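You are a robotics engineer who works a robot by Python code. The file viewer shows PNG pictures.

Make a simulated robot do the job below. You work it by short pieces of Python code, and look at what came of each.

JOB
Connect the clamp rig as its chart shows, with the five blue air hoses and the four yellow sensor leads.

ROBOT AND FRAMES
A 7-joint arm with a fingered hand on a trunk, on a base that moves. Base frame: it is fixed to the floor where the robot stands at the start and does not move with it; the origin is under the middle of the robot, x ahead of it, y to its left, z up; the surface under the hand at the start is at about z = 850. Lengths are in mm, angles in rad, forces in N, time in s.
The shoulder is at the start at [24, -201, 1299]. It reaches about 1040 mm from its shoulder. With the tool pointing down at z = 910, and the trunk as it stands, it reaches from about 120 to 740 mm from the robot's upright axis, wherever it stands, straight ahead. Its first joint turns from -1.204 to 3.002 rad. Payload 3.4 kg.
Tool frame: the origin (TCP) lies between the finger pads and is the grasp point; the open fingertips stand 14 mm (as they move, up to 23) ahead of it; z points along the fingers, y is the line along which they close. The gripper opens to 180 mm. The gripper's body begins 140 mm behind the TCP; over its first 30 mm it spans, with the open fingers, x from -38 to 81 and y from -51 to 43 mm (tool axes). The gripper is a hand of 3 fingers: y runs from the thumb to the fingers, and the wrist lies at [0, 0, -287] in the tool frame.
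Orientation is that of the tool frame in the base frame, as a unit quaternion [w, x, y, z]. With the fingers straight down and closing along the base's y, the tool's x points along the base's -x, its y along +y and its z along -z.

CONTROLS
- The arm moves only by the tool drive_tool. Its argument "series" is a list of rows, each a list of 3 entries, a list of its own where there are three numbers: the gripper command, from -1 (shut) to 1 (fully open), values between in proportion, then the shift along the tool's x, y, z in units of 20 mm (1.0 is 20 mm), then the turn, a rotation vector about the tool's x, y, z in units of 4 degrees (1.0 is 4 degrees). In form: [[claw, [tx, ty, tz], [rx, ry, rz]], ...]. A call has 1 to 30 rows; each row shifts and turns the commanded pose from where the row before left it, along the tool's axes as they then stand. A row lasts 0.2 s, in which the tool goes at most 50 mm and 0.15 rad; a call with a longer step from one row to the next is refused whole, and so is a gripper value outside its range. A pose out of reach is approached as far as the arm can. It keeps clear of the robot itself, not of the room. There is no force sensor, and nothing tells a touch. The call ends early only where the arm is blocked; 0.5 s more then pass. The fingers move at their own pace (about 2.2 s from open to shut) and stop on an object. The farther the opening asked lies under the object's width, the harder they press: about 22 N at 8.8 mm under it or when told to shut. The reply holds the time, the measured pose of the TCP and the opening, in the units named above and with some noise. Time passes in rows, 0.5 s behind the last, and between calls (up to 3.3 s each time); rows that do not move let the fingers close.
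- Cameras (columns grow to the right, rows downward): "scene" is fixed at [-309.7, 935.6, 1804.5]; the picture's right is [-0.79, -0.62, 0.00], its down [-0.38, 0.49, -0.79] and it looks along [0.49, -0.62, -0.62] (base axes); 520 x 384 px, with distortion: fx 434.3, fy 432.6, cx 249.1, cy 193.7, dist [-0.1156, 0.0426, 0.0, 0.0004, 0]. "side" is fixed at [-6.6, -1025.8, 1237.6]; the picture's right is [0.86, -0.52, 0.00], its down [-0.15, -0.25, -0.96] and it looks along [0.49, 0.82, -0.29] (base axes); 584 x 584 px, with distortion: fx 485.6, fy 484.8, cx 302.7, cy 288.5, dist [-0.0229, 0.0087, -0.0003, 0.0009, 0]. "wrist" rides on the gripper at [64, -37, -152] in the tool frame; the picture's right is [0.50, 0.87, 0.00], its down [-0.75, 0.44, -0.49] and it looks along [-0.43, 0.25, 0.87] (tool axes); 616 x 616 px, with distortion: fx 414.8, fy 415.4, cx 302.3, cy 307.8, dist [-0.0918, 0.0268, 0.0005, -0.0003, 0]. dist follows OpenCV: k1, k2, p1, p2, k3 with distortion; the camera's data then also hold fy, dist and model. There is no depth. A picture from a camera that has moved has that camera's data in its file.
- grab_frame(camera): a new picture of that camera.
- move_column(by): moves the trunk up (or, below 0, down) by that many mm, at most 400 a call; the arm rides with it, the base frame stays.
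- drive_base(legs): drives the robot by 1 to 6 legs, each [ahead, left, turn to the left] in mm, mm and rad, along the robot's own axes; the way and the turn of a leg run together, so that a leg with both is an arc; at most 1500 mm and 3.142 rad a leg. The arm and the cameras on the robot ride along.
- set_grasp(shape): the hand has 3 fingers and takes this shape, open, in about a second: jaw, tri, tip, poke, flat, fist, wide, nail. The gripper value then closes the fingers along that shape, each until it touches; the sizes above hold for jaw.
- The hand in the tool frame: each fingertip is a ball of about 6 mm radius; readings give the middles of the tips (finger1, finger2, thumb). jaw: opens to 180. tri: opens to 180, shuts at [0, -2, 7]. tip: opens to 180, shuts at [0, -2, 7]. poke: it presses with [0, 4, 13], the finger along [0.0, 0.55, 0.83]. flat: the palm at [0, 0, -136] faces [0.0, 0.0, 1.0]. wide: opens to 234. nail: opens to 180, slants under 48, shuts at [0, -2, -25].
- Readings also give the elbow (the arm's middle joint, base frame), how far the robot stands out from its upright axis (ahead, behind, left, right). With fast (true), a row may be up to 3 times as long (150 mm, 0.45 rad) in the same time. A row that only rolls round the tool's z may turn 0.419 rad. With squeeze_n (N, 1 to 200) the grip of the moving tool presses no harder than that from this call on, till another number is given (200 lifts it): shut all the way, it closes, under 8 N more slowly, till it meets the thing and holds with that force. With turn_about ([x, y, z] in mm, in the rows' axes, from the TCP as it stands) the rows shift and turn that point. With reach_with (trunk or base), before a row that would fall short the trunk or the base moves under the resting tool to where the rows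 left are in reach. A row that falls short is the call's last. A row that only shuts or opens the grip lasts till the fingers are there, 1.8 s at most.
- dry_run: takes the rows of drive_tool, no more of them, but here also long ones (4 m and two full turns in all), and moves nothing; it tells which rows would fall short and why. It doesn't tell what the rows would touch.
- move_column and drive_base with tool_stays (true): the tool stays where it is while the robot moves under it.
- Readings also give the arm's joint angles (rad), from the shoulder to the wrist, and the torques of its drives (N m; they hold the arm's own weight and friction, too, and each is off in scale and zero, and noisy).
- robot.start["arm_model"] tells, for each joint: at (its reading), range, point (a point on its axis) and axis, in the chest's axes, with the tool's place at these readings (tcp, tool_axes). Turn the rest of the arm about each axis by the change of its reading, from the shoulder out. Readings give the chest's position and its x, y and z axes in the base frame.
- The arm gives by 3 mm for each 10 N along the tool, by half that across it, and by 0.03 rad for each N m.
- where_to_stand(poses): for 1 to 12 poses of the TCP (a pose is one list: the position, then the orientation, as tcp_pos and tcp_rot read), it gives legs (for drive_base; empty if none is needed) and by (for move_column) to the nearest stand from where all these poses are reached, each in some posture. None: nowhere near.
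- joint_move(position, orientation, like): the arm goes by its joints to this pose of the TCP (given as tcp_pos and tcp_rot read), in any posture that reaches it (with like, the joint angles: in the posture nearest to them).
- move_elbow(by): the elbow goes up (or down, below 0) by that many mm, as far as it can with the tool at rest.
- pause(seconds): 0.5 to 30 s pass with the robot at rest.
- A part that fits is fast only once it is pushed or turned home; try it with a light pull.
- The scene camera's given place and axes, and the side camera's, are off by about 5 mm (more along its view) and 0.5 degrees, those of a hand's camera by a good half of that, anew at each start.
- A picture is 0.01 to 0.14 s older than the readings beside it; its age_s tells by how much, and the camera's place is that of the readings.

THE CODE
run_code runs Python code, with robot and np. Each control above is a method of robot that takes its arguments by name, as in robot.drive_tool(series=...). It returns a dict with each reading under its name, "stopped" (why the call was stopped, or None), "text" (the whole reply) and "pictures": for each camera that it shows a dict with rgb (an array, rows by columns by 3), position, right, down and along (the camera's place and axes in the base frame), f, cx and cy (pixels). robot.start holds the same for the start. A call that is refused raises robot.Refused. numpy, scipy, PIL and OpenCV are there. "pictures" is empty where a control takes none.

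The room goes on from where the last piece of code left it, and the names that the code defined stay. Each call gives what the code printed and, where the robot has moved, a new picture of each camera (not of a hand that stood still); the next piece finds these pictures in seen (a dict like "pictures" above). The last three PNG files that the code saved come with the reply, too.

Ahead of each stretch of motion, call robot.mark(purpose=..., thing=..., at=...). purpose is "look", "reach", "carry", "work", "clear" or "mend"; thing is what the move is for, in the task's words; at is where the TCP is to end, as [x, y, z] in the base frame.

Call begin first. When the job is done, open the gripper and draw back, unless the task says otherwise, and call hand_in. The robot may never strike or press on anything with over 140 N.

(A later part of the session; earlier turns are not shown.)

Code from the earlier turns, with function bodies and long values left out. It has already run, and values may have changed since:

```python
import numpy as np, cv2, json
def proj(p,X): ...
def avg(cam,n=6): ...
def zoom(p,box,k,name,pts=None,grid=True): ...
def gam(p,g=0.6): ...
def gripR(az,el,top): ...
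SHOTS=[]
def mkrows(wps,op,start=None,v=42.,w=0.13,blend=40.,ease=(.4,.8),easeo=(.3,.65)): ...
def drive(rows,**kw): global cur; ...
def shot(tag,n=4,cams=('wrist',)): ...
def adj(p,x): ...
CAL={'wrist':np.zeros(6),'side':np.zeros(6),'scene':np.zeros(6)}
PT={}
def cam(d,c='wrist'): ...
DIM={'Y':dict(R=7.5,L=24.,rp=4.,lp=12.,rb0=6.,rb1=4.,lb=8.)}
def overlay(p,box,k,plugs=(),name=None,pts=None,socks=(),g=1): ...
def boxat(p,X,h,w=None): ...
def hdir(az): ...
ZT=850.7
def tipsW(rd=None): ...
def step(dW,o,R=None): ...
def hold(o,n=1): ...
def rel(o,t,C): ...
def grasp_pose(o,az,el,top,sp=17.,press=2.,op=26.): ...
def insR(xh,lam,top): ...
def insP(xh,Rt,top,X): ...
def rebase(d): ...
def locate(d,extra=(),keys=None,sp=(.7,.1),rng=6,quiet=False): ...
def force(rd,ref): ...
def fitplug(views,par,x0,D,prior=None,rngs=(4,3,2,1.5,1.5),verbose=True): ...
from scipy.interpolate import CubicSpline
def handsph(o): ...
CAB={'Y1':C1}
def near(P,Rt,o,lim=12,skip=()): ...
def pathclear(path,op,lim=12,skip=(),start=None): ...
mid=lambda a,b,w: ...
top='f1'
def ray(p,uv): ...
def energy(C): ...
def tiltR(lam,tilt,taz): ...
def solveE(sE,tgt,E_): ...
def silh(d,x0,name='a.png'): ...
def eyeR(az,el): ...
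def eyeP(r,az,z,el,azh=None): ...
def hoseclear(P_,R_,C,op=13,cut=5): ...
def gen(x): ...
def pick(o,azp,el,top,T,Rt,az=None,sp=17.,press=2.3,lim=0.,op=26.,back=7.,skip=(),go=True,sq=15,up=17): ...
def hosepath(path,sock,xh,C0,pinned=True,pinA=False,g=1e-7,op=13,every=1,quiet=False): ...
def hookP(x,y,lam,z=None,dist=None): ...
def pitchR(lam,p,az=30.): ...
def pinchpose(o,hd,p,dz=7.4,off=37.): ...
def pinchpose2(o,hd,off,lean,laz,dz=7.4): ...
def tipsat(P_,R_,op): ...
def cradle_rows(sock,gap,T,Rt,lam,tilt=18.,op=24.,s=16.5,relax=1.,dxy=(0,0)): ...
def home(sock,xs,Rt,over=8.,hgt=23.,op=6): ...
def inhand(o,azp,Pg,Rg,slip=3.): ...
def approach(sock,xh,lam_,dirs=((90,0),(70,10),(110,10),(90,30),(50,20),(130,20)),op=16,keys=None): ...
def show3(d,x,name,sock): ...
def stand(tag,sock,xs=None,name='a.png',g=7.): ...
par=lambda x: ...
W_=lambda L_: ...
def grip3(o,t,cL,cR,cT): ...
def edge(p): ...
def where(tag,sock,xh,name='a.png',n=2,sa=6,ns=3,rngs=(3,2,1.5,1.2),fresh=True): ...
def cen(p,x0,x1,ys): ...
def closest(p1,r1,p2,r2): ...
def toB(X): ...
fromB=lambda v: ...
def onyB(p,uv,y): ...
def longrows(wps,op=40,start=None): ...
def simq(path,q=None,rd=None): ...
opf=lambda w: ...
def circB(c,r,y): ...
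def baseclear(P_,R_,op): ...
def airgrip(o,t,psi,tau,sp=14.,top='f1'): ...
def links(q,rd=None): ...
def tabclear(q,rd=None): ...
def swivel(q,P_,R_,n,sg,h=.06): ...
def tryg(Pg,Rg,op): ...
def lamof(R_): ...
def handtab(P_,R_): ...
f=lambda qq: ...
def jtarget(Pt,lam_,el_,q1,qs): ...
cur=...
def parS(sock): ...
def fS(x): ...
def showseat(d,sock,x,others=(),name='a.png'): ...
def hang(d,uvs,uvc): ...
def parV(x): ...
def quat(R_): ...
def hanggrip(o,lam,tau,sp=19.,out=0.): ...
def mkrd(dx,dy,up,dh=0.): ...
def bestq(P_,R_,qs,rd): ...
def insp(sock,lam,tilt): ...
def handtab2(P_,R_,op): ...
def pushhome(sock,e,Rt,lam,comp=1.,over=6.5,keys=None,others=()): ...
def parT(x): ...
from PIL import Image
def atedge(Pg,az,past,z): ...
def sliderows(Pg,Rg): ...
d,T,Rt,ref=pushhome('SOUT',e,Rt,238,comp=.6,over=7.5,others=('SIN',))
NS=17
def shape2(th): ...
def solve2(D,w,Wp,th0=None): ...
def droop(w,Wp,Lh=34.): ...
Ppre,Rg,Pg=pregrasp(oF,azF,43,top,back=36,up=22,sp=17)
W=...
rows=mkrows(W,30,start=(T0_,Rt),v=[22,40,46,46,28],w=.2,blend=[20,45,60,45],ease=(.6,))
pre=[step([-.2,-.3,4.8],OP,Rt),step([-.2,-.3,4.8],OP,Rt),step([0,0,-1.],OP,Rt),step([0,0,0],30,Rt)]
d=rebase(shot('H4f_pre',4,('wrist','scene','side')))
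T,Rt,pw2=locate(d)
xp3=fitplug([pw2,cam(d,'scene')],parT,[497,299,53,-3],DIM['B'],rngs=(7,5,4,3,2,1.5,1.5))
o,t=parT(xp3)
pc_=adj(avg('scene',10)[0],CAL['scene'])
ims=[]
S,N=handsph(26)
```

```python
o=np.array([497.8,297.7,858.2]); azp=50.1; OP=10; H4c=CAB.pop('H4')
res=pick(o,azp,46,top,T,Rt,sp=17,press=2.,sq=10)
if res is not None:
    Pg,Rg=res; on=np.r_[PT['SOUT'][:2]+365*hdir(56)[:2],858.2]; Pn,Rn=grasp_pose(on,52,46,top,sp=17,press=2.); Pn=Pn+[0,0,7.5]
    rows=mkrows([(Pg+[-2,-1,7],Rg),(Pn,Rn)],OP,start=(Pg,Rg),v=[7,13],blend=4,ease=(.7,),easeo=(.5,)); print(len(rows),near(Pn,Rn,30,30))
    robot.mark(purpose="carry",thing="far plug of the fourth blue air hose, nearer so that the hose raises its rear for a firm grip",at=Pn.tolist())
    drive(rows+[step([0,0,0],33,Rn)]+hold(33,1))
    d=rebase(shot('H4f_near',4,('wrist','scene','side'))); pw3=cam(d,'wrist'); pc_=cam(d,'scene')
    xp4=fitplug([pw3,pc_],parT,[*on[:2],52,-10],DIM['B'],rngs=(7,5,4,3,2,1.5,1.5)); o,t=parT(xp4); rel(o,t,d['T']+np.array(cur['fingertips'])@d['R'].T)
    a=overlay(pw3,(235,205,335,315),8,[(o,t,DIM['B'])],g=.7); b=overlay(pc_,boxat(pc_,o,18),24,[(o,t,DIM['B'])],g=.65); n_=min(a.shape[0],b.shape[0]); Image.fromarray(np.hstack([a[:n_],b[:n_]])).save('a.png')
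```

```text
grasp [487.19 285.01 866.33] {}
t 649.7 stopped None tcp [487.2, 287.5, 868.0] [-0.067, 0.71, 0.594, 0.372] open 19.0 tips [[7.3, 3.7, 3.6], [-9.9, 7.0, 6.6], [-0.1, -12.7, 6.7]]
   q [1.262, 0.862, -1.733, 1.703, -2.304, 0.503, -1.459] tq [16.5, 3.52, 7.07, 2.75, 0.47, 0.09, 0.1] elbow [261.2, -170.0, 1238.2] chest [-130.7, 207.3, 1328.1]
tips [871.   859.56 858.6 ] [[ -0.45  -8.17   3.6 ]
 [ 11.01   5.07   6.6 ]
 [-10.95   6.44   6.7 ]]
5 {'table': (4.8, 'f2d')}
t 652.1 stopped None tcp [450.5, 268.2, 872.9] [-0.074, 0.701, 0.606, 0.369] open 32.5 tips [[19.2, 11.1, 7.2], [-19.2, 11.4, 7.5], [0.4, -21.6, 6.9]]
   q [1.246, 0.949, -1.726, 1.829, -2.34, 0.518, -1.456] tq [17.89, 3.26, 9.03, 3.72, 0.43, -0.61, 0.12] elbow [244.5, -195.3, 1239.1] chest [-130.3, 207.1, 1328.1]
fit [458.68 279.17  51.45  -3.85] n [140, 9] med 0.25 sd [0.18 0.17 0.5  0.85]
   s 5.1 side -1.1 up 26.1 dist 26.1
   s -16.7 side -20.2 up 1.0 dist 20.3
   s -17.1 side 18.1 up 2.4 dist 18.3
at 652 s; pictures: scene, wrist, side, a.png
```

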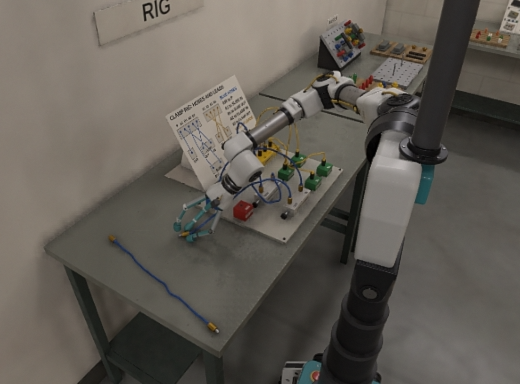

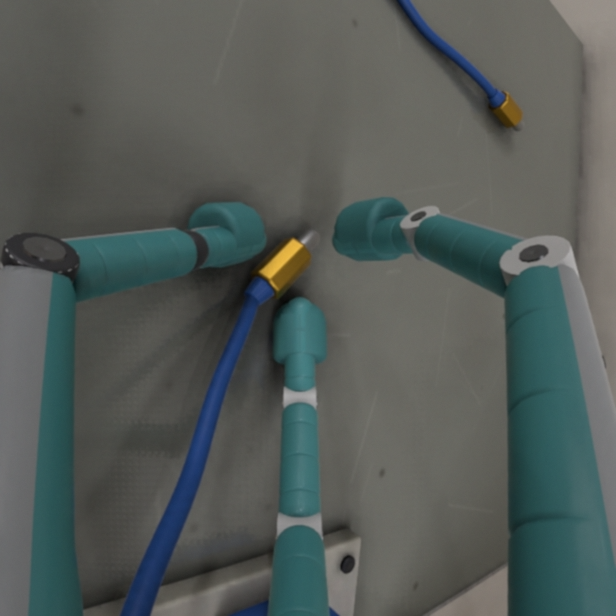

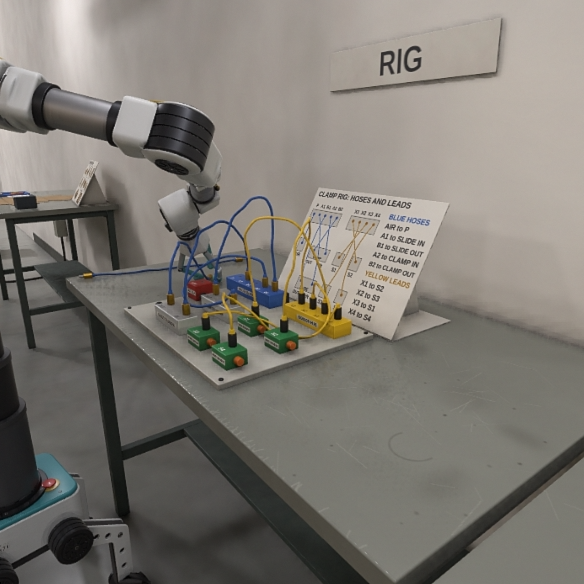

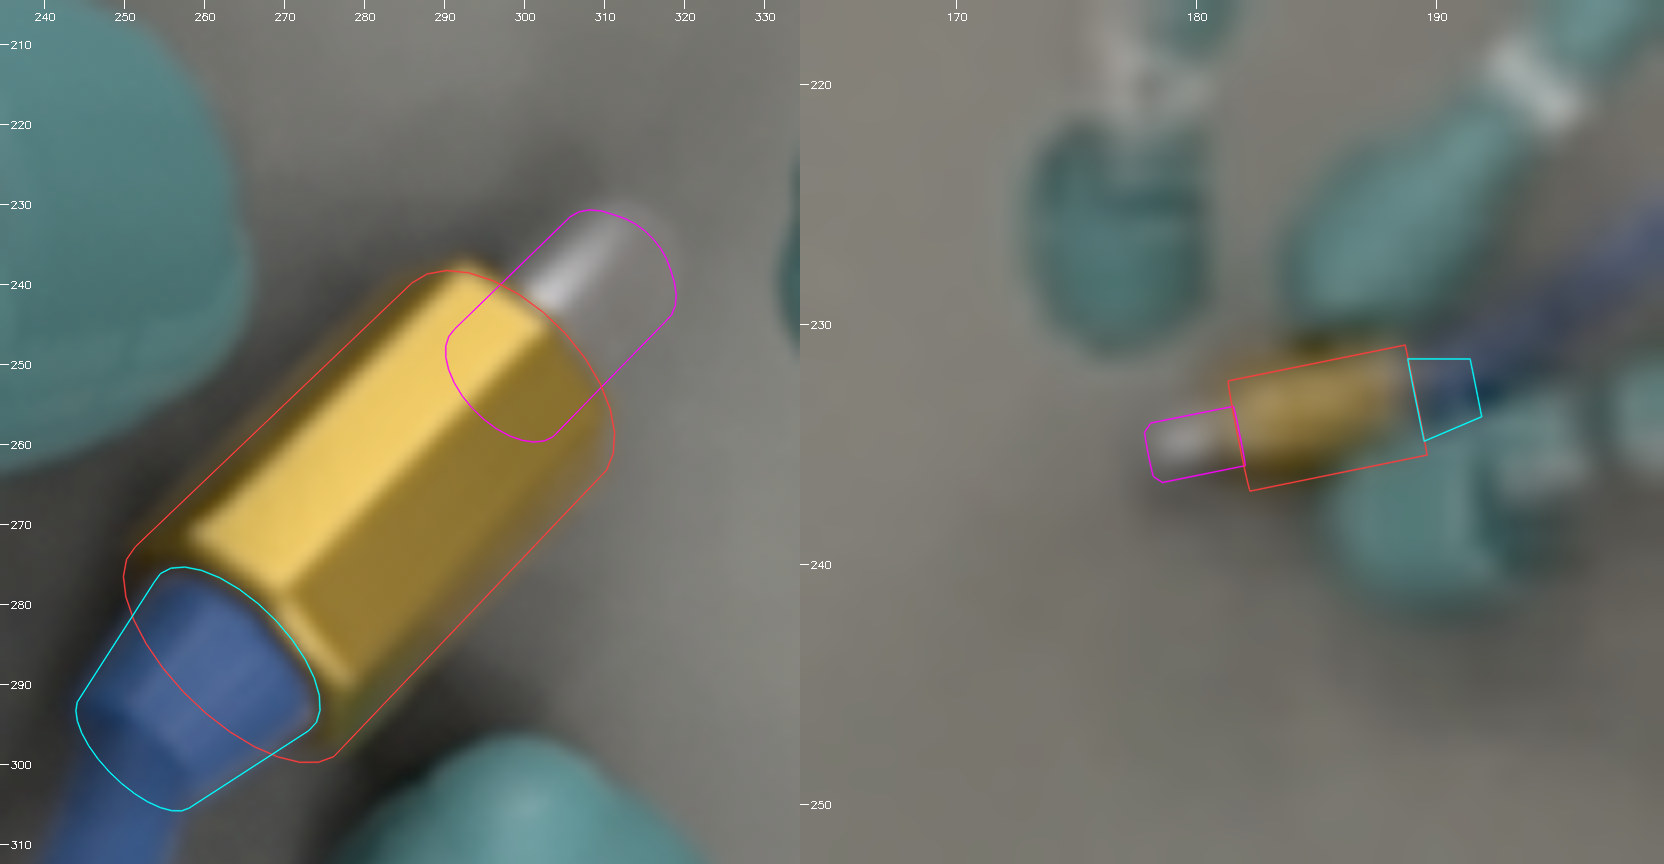

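```python
print([s['tag'] for s in SHOTS][-75:])
def sh(tag): return [s for s in SHOTS if s['tag']==tag][-1]
ps=cam(d,'side')
Image.fromarray(np.hstack([zoom(gam(pc_,.65),(170,150,300,250),8,None),zoom(gam(ps,.8),(155,220,255,320),8,None)])).save('a.png')
ims=[]
for tag in('SOUT_hover','SOUT_low','H4f_far'):
    ims.append(zoom(gam(sh(tag)['scene'],.65),(160,215,200,245),15,None))
im2=[zoom(gam(sh('H3f_far')['scene'],.65),(180,215,220,245),15,None),zoom(gam(sh('SIN_hover')['scene'],.65),(180,215,220,245),15,None),zoom(gam(sh('H4n_over')['scene'],.65),(140,222,180,252),15,None)]
Image.fromarray(np.vstack([np.hstack(ims),np.hstack(im2)])).save('b.png')
```

```text
['B2_cr2', 'B2_cr3', 'B2_cr4', 'B2_home', 'B2_arch', 'H2f_pre', 'H2f_grip', 'A2_hover', 'A2_low', 'A2_l2', 'A2_st', 'H2_out', 'H2f_pre2', 'H2f_down2', 'H2f_grip2', 'A2_hover2', 'A2_hover3', 'A2_hover4', 'A2_low2', 'A2_l3', 'A2_l4', 'H2_fell', 'H2_fell2', 'H2_base1', 'H2_base2', 'blk', 'H2_base3', 'H2_base4', 'H2_grip', 'A2_hover3', 'A2_low3', 'A2_in3', 'A2_home', 'A2_home2', 'A2_home3', 'A2_pull', 'H2_hang', 'H2_hang2', 'H2_hang3', 'H2_grip2', 'H2_mid', 'CIN_hover', 'CIN_low', 'CIN_home', 'H3n_pre', 'H3n_over', 'H3n_over2', 'H3n_grip', 'H3n_over3', 'H3n_over4', 'H3n_grip2', 'SIN_hover', 'SIN_low', 'SIN_low2', 'SIN_home', 'H3f_far', 'H3f_high', 'H3f_pre', 'H3f_down', 'H3f_grip', 'A1_hover', 'A1_low', 'A1_home', 'A1_home2', 'A1_pull', 'H4n_pre', 'H4n_pinch', 'H4n_over', 'H4n_grip', 'SOUT_hover', 'SOUT_low', 'SOUT_home', 'H4f_far', 'H4f_pre', 'H4f_near']
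at 652 s; pictures: a.png, b.png
```

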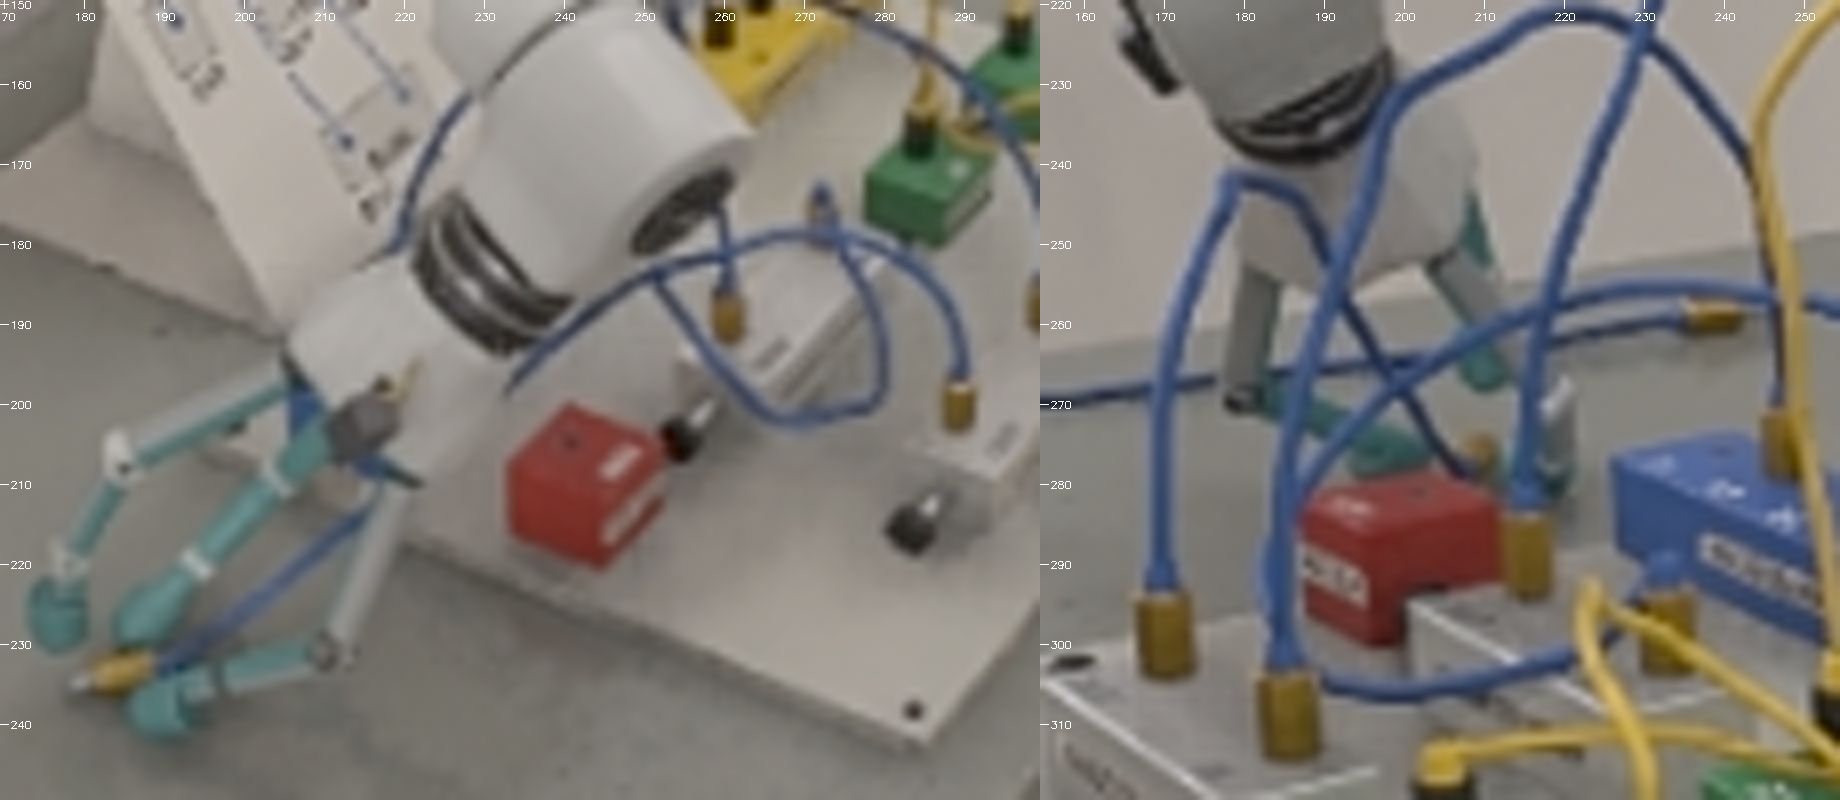

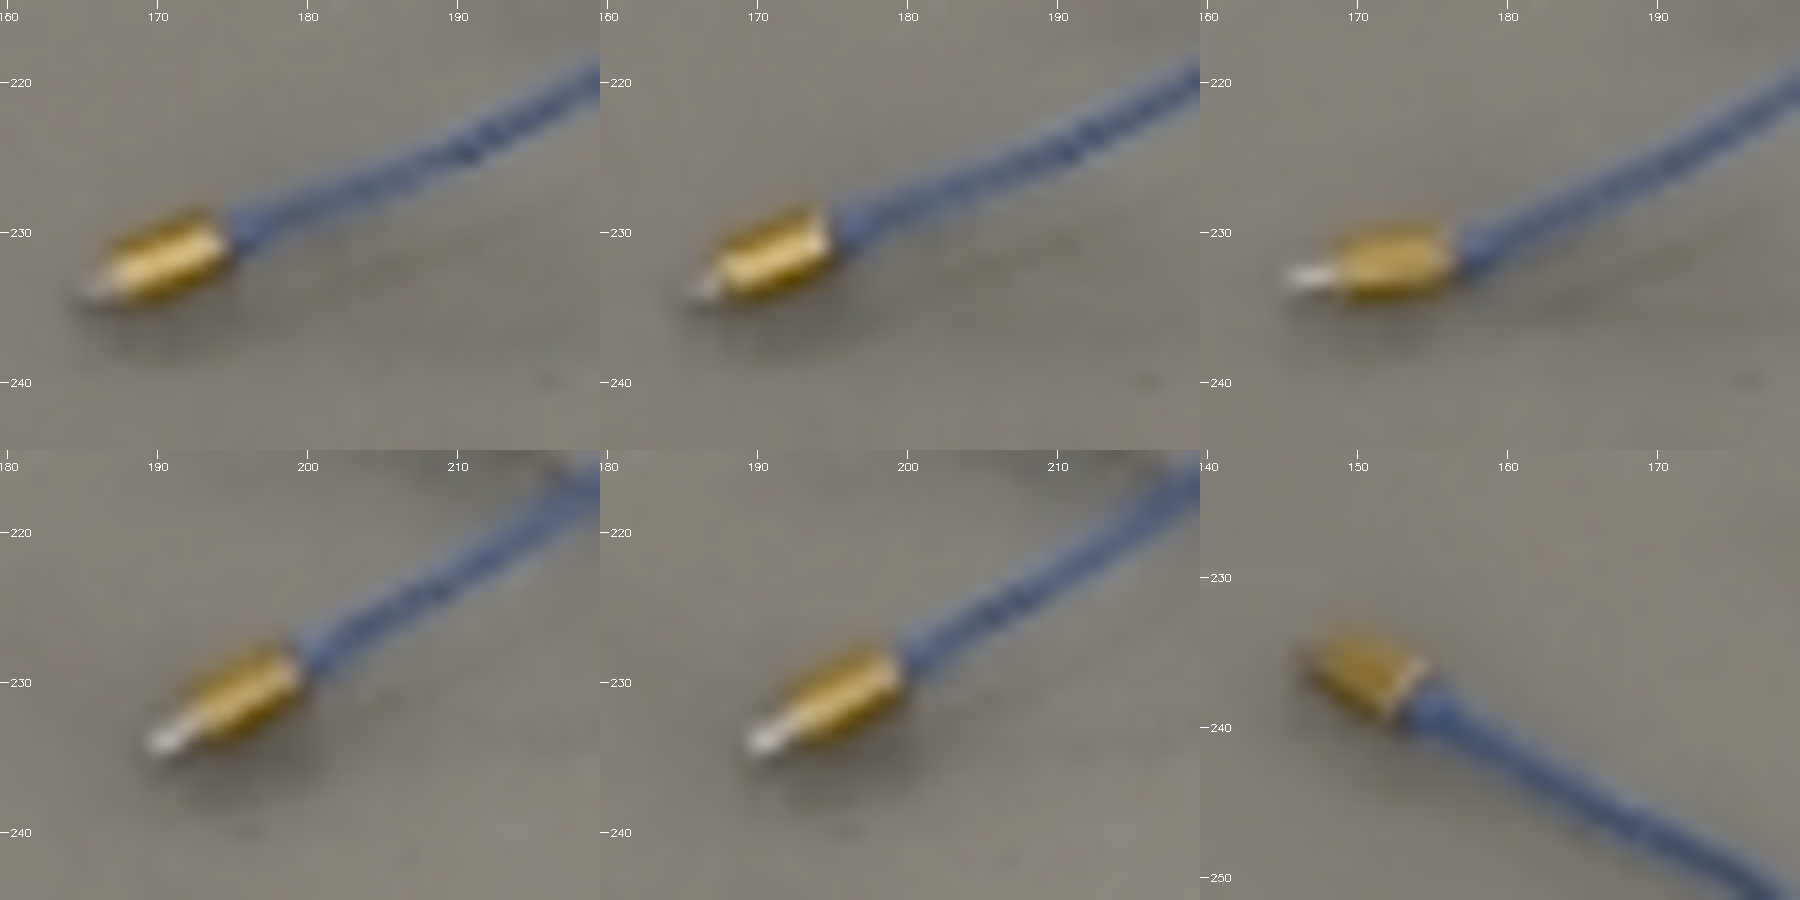

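```python
pw3=cam(d,'wrist')
Image.fromarray(np.hstack([zoom(gam(pw3,.8),(190,260,300,420),6,None),zoom(gam(pc_,.65),(176,208,224,240),30,None)[:960,:1100]])).save('a.png')
xf=fitplug([pw3,pc_],lambda y:parT([*y,0]),xp4[:3],DIM['B'],rngs=(3,2,1.5,1.5)); oF,tF=parT([*xf,0]); print(oF,oF-31.6*tF,proj(pw3,oF-31.6*tF),proj(pc_,oF-31.6*tF))
# hose centre line and width in the wrist picture
im=pw3['rgb'].astype(float); bl=im[...,2]-.5*(im[...,0]+im[...,1]); HW=[]
for v in range(308,600,12):
    row=bl[v,100:275]; j=np.argmax(row); m=row>row[j]*.5; a=j; b=j
    while a>0 and m[a-1]: a-=1
    while b<len(m)-1 and m[b+1]: b+=1
    HW.append((100+(a+b)/2,v,b-a+1))
print(HW)
xq=np.array([0,0,6.,0,0])
for tilt in(0,10,18):
    xq[3]=tilt
    print(tilt,[(lam,[(k,v[0]) for k,v in near(insP(xq,insR(xq,lam,top),top,PT['B1']-[0,0,12]),insR(xq,lam,top),14,8,skip=('man',)).items()]) for lam in(26,36,46,56,66)])
```

```text
fit [459.13 279.7   52.76] n [134, 9] med 0.22 sd [0.14 0.12 0.44]
[459.13 279.7  857.6 ] [440.01 254.54 857.6 ] [[250.92 298.82]] [[191.48 233.02]]
[(np.float64(249.5), 308, np.int64(14)), (np.float64(245.0), 320, np.int64(15)), (np.float64(240.5), 332, np.int64(16)), (np.float64(235.0), 344, np.int64(17)), (np.float64(229.5), 356, np.int64(16)), (np.float64(225.0), 368, np.int64(17)), (np.float64(220.0), 380, np.int64(17)), (np.float64(215.5), 392, np.int64(18)), (np.float64(212.0), 404, np.int64(19)), (np.float64(208.0), 416, np.int64(19)), (np.float64(205.0), 428, np.int64(19)), (np.float64(201.0), 440, np.int64(19)), (np.float64(198.0), 452, np.int64(19)), (np.float64(194.5), 464, np.int64(20)), (np.float64(190.0), 476, np.int64(21)), (np.float64(186.0), 488, np.int64(23)), (np.float64(181.0), 500, np.int64(23)), (np.float64(176.0), 512, np.int64(23)), (np.float64(171.0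), 524, np.int64(25)), (np.float64(165.5), 536, np.int64(26)), (np.float64(160.5), 548, np.int64(26)), (np.float64(155.0), 560, np.int64(27)), (np.float64(150.0), 572, np.int64(27)), (np.float64(145.5), 584, np.int64(28)), (np.float64(141.0), 596, np.int64(29))]
0 [(26, [('~H2', -3.4), ('~H3', -1.5), ('plugA2', -0.0)]), (36, [('~H2', -6.4), ('~H3', -6.0), ('plugA2', -1.3), ('~H1', 7.2)]), (46, [('~H3', -8.2), ('~H2', -1.8), ('plugA2', 0.1)]), (56, [('~H3', -6.9), ('~H2', 0.8), ('plugA2', 3.6)]), (66, [('~H2', -7.1), ('~H3', -1.5)])]
10 [(26, [('~H2', -7.6), ('plugA2', 1.6), ('~H3', 2.7)]), (36, [('~H2', -3.2), ('~H3', -0.1), ('plugA2', 1.8)]), (46, [('~H3', -3.9), ('~H2', 2.2), ('plugA2', 4.0)]), (56, [('~H3', -6.9), ('plugA2', 7.2)]), (66, [('~H3', -9.3), ('~H2', 3.8), ('plugA1', 6.2)])]
18 [(26, [('~H2', -4.7), ('~H3', 2.8), ('plugA2', 3.2)]), (36, [('~H2', 0.5), ('~H3', 3.6), ('plugA2', 4.3)]), (46, [('~H3', 1.5), ('~H2', 5.8), ('plugA2', 6.5)]), (56, [('~H3', -1.0)]), (66, [('~H3', -3.1), ('plugA1', 6.0)])]
at 652 s; pictures: a.png
```

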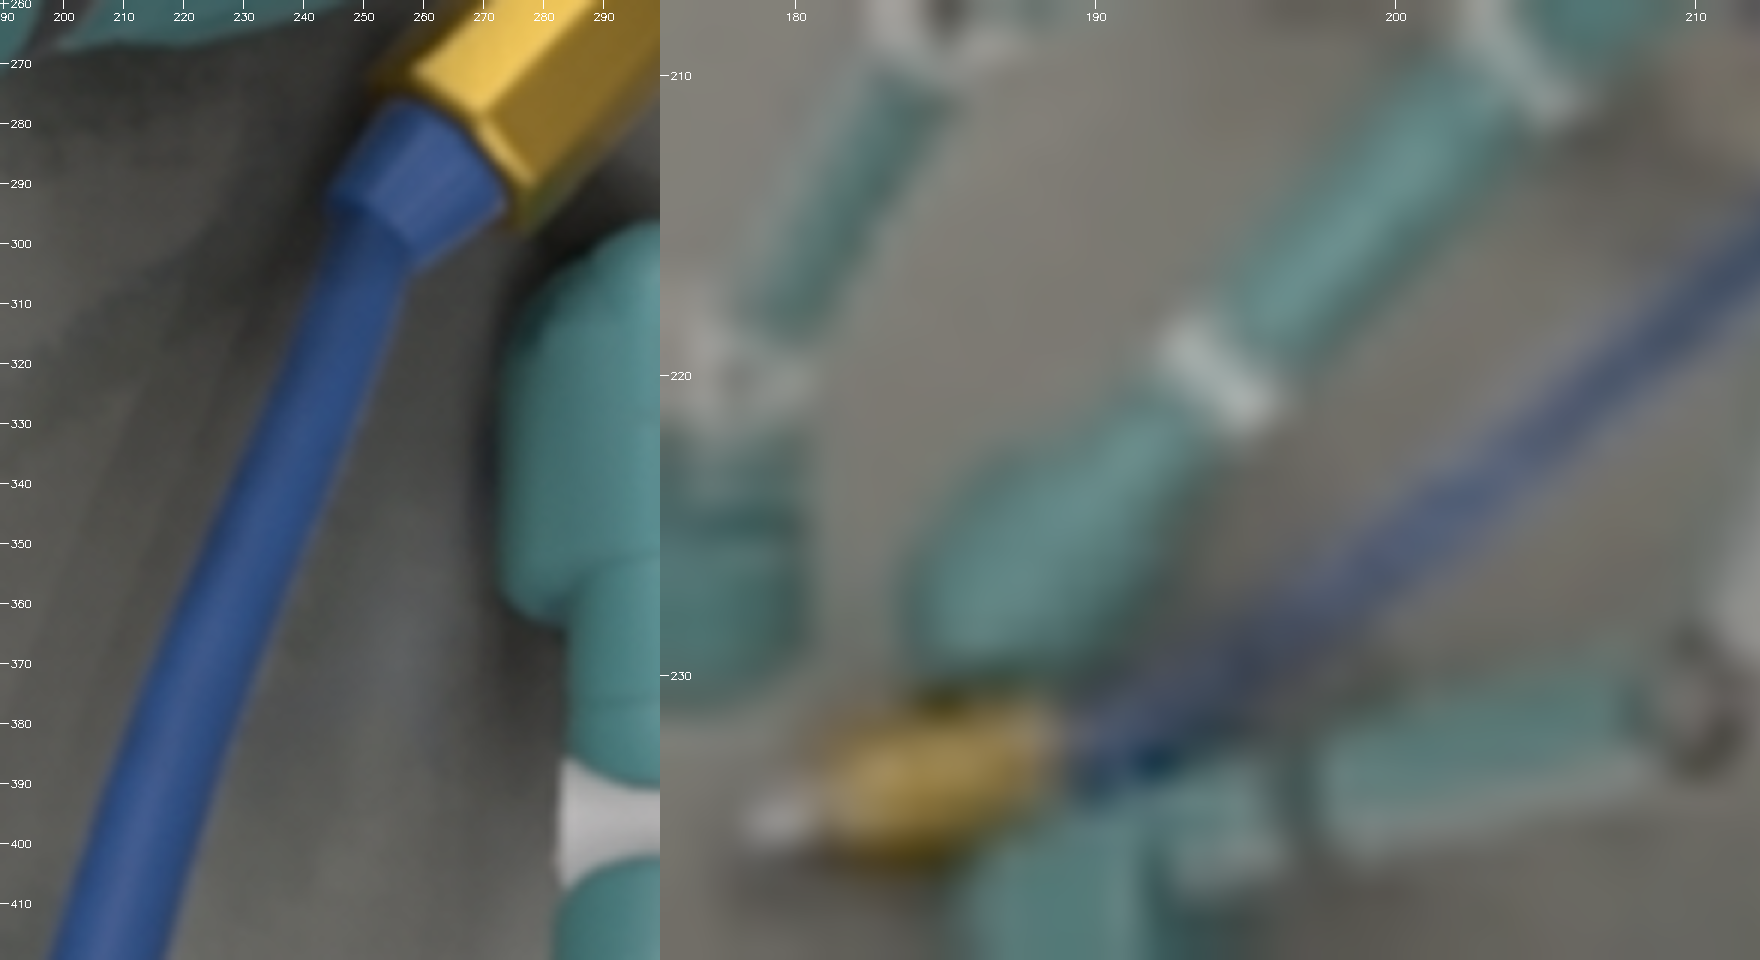

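```python
def plane(p,pts):
    r_=ray(p,np.array(pts,float)); return np.linalg.svd(r_)[2][-1]
n1=plane(pw3,[(249.5,308),(245,320),(240.5,332),(235,344),(229.5,356),(225,368),(220,380)]); n2=plane(pc_,[(191,231.8),(195,229),(200,225.5),(205,221.5)])
th_=np.cross(n1,n2); th_/=np.linalg.norm(th_); th_*=-np.sign(th_[2]); print('hose dir az',np.degrees(np.arctan2(th_[1],th_[0])),'pitch',np.degrees(np.arcsin(th_[2])))
Bq=oF-31.6*tF+[0,0,.5]; print('off planes',(Bq-pw3['position'])@n1,(Bq-pc_['position'])@n2)
print('dia',13.2*((Bq-8*th_-pw3['position'])@pw3['along'])/pw3['f'])
Hc=Bq-8*th_; azh=np.degrees(np.arctan2(th_[1],th_[0]))
Rh=gripR(azh-4,48,top); Ph_=Hc-Rh@[0,0,6.5]; print(Hc,Ph_,d['T'])
for op_ in(20,14,6):
    C=tipsat(Ph_,Rh,op_); v=C-Bq; print(op_,(C[:,2]-ZT).round(1),'to boot end',np.linalg.norm(v,axis=1).round(1),near(Ph_,Rh,op_,12)); rel(Hc,th_,C)
```

```text
hose dir az 55.38528224468756 pitch -33.63421156243214
off planes 0.8187254495350714 -3.4550804223085203
dia 5.169008153901247
[436.23 249.06 862.53] [433.51 245.66 867.36] [450.54 267.64 873.06]
20 [22.2  6.1  6.1] to boot end [15.8 18.9 18.2] {'table': (0.1, 'f2d')}
   s 4.4 side -0.0 up 15.4 dist 15.4
   s -2.3 side -13.9 up -7.7 dist 15.8
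   s -0.7 side 13.8 up -8.1 dist 16.0
14 [20.2  7.1  7.1] to boot end [13.2 16.2 15.5] {'table': (1.1, 'f2d')}
   s 3.7 side -0.0 up 12.5 dist 12.5
   s -1.8 side -11.3 up -6.3 dist 12.9
   s -0.5 side 11.2 up -6.6 dist 13.0
6 [17.5  8.4  8.4] to boot end [10.1 12.7 12.2] {'table': (2.4, 'f2d')}
   s 2.7 side -0.0 up 8.6 dist 8.6
   s -1.1 side -7.8 up -4.4 dist 8.9
   s -0.2 side 7.8 up -4.6 dist 9.0
at 652 s; pictures: none, as the robot has not moved
```

```python
T,R=d['T'],d['R']; Ph_=Ph_+[0,0,.6]
rows=mkrows([(Ph_+[2,2,1.5],Rh),(Ph_,Rh)],22,start=(T,R),v=[11,4],blend=3,ease=(.7,),easeo=(.6,))
Rv=gripR(52,105,top); Hv=np.r_[Hc[:2]+[2,3],ZT+43.6+8+5]; Pv=Hv-Rv@[0,0,6.5]
rows2=mkrows([((Ph_+Pv)/2+[0,0,4],mid(Rh,Rv,.45)),(Pv,Rv)],0,start=(Ph_,Rh),v=12,w=.13,blend=20,ease=(.5,),easeo=(.3,.7)); print(len(rows2),pathclear(mkrows.path,6,20,start=(Ph_,Rh)))
dr=robot.dry_run(series=rows+rows2+[step([0,0,-30],0,Rv)])['text']; print(dr)
if 'every row is in reach' in dr:
    robot.mark(purpose="reach",thing="fourth blue air hose, just behind its far plug",at=Ph_.tolist())
    drive(rows+[step([0,0,0],18,Rh)]+hold(0,2),squeeze_n=8)
    d=rebase(shot('H4f_hose',2,('wrist','scene')))
    Image.fromarray(np.hstack([zoom(gam(d['wrist'],.7),(250,195,360,315),7,None),zoom(gam(d['scene'],.65),(174,215,209,245),28,None)])).save('a.png')
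```

```text
10 {'table': (4.8, 'thd', 0)}
every row is in reach
fingertips at the last pose, as now bent (base frame): [[452.0, 268.0, 871.0], [448.0, 232.0, 880.0], [417.0, 255.0, 880.0]]
t 654.7 stopped None tcp [434.7, 244.2, 867.3] [-0.067, 0.705, 0.612, 0.351] open 4.4 tips [[10.9, 6.0, 7.4], [-11.5, 6.8, 6.7], [0.1, -3.1, 6.9]]
   q [1.246, 0.995, -1.742, 1.876, -2.334, 0.546, -1.471] tq [17.26, 3.75, 8.92, 3.8, 0.47, -0.53, 0.13] elbow [234.1, -211.5, 1245.5] chest [-130.5, 206.9, 1328.1]
at 655 s; pictures: scene, wrist, side, a.png
```

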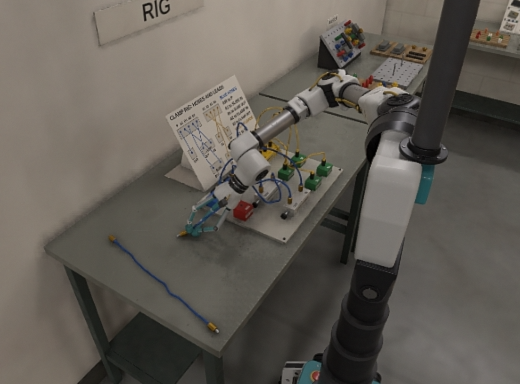

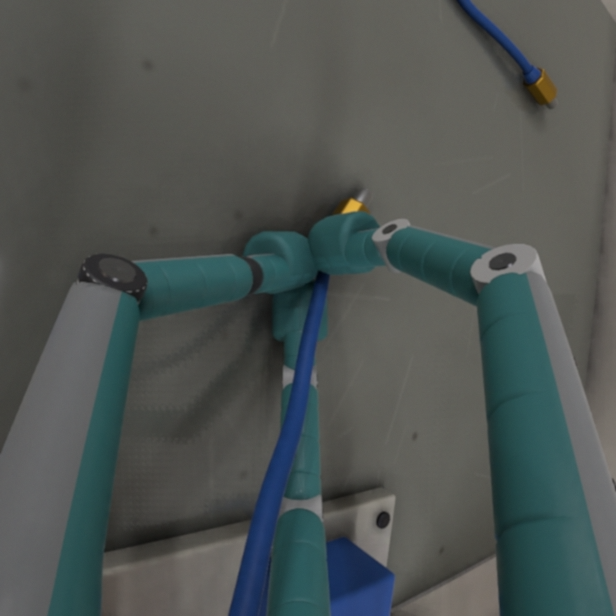

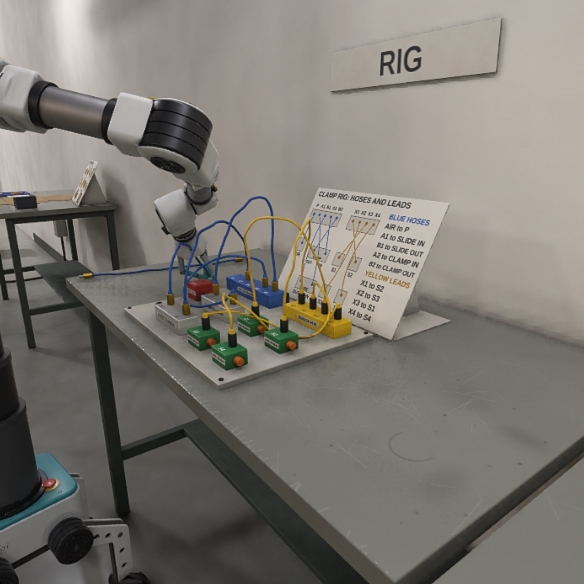

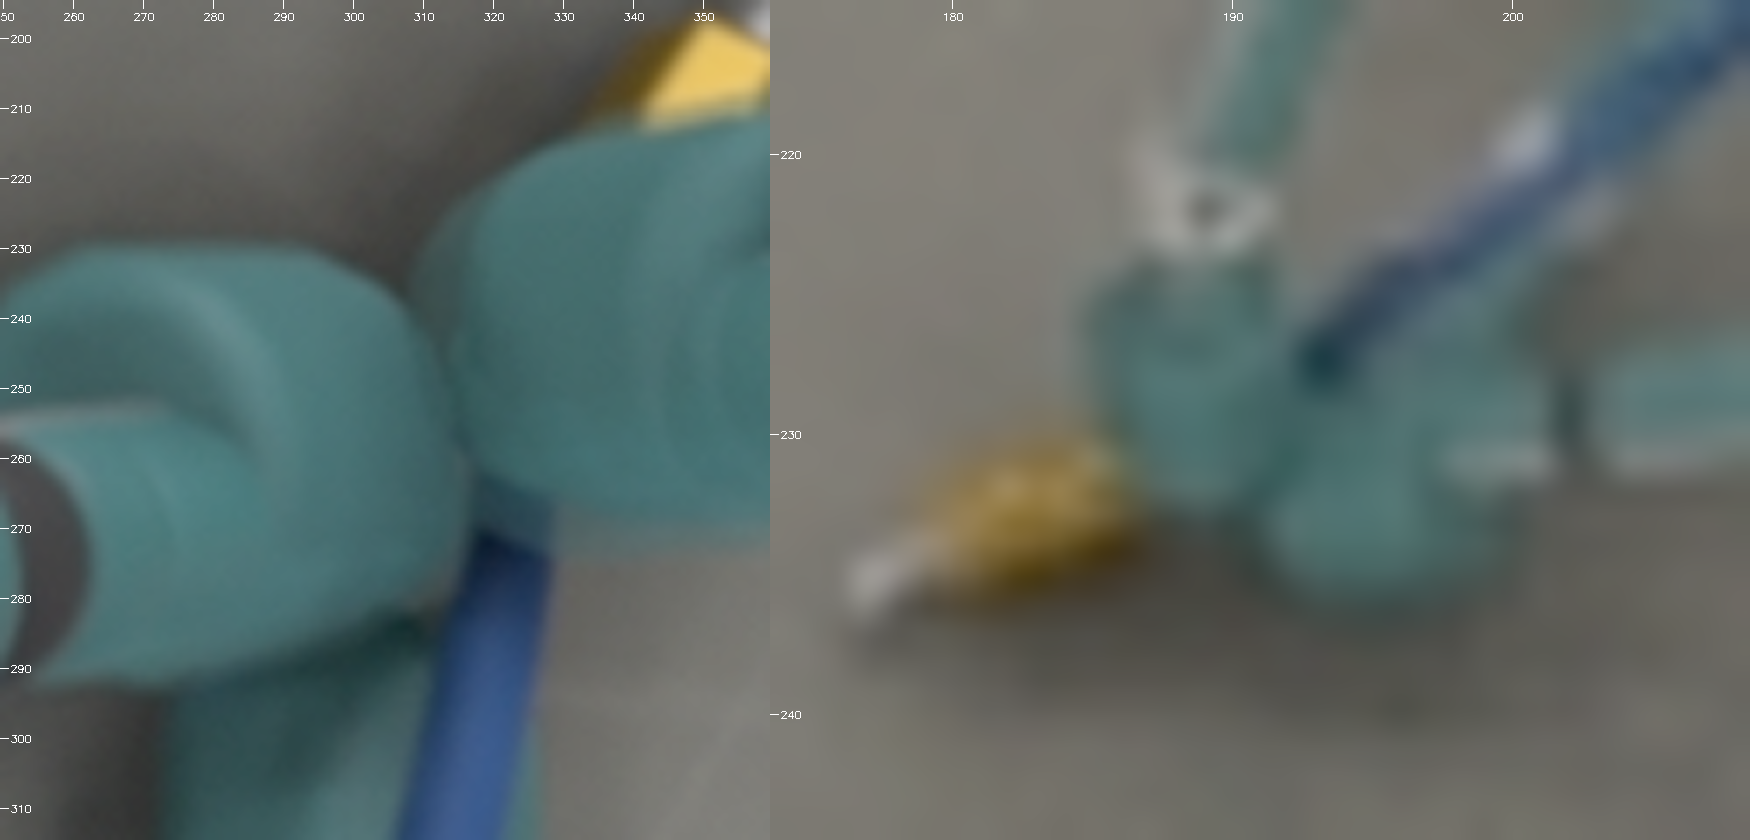

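```python
d=rebase(shot('H4f_hose2',5,('wrist','scene','side'))); pw4,pc_,ps=cam(d,'wrist'),cam(d,'scene'),cam(d,'side')
xq_=fitplug([pw4,pc_],parT,[459,282,58,-18],DIM['B'],rngs=(6,4,3,2,1.5,1.5)); o,t=parT(xq_); Bq2=o-31.6*t; print('boot end in tool',d['R'].T@(Bq2-d['T']),'z',Bq2[2]-ZT); print(tipsW()[:,2]-ZT,cur['fingertips'])
C=d['T']+np.array(cur['fingertips'])@d['R'].T
a=overlay(pw4,(270,175,390,305),7,[(o,t,DIM['B'])],g=.7,pts=proj(pw4,C)); b=overlay(pc_,(172,217,204,245),32,[(o,t,DIM['B'])],g=.65,pts=proj(pc_,C)); n_=min(a.shape[0],b.shape[0]); Image.fromarray(np.hstack([a[:n_],b[:n_]])).save('a.png')
```

```text
fit [462.89 278.93  47.6  -25.35] n [36, 16] med 0.02 sd [0.89 0.61 3.05 4.71]
boot end in tool [13.96  6.33  6.71] z 21.79969402337781
[19.41  7.28 10.49] [[10.9, 6.0, 7.4], [-11.5, 6.8, 6.7], [0.1, -3.1, 6.9]]
at 655 s; pictures: a.png
```

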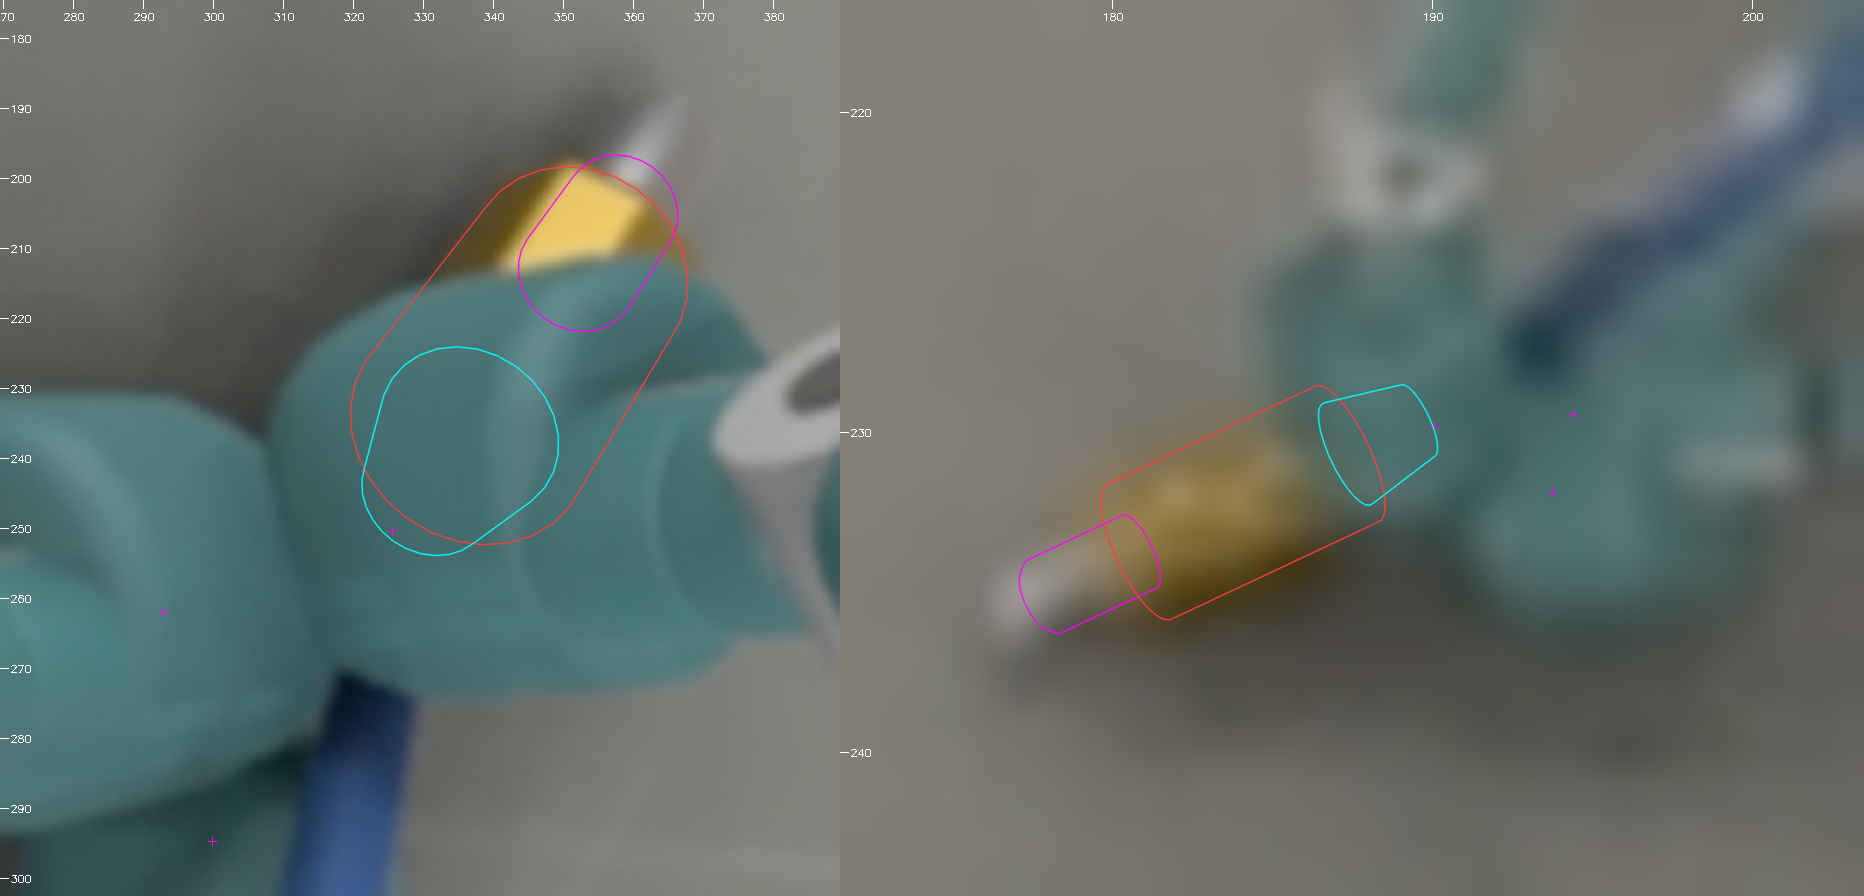

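```python
T,R=d['T'],d['R']
rows2=mkrows([((T+Pv)/2+[0,0,4],mid(R,Rv,.45)),(Pv,Rv)],0,start=(T,R),v=12,w=.13,blend=20,ease=(.5,),easeo=(.3,.7))
robot.mark(purpose="carry",thing="far plug of the fourth blue air hose, to stand it on its pin",at=Pv.tolist())
drive(rows2+hold(0,2))
d=rebase(shot('H4f_hang',4,('wrist','scene','side'))); pw4,pc_,ps=cam(d,'wrist'),cam(d,'scene'),cam(d,'side'); Xc=d['T']-[0,0,30]
Image.fromarray(np.hstack([zoom(gam(pw4,.7),(240,185,360,315),7,None)[:880],zoom(gam(pc_,.65),boxat(pc_,Xc,20),22,None)[:880],zoom(gam(ps,.7),boxat(ps,Xc,20),22,None)[:880]])).save('a.png')
```

```text
t 657.8 stopped None tcp [438.6, 254.9, 913.7] [0.026, 0.75, 0.648, -0.13] open 0.0 tips [[8.0, 4.0, 6.3], [-7.9, 3.7, 6.5], [0.0, 2.0, 6.0]]
   q [1.524, 0.379, -1.873, 1.107, -1.45, 1.522, -2.007] tq [26.68, 0.22, 8.28, -0.09, 0.66, 0.21, 0.13] elbow [321.1, 12.2, 1297.1] chest [-129.0, 208.5, 1328.1]
at 658 s; pictures: scene, wrist, side
```

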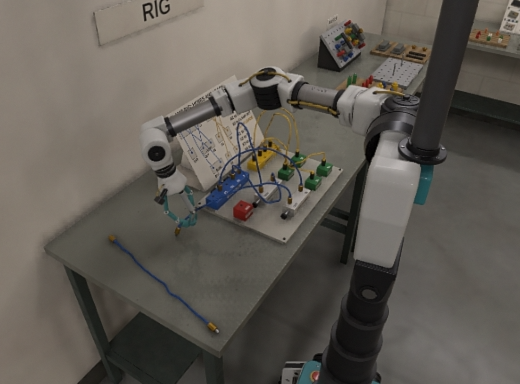

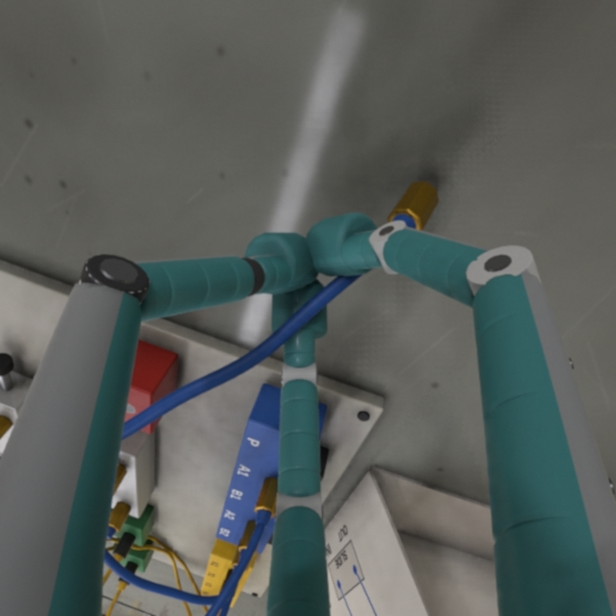

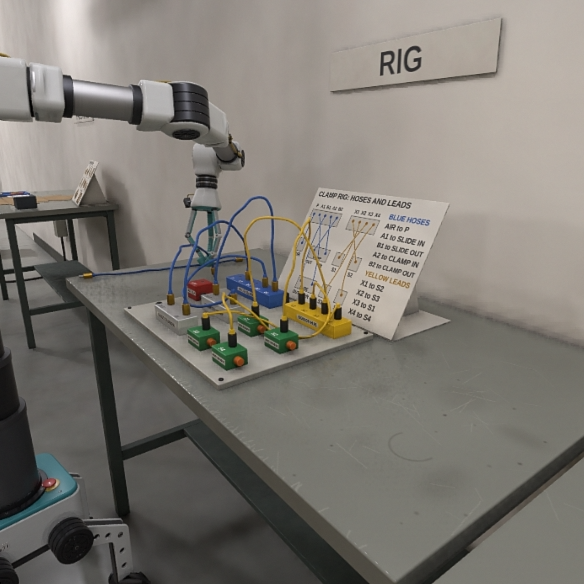

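```python
a=zoom(gam(pw4,.7),(240,160,460,360),4,None); b=zoom(gam(pc_,.65),(158,200,208,245),18,None); c=zoom(gam(ps,.7),(185,235,235,285),16,None)
print(a.shape,b.shape,c.shape); Image.fromarray(np.hstack([a[:800],b[:800],c[:800]])).save('b.png')
```

```text
(800, 880, 3) (810, 900, 3) (800, 800, 3)
at 658 s; pictures: none, as the robot has not moved
```

```python
Image.fromarray(a).save('a.png'); Image.fromarray(np.hstack([b[:800],c[:800]])).save('b.png')
```

```text
at 658 s; pictures: a.png, b.png
```

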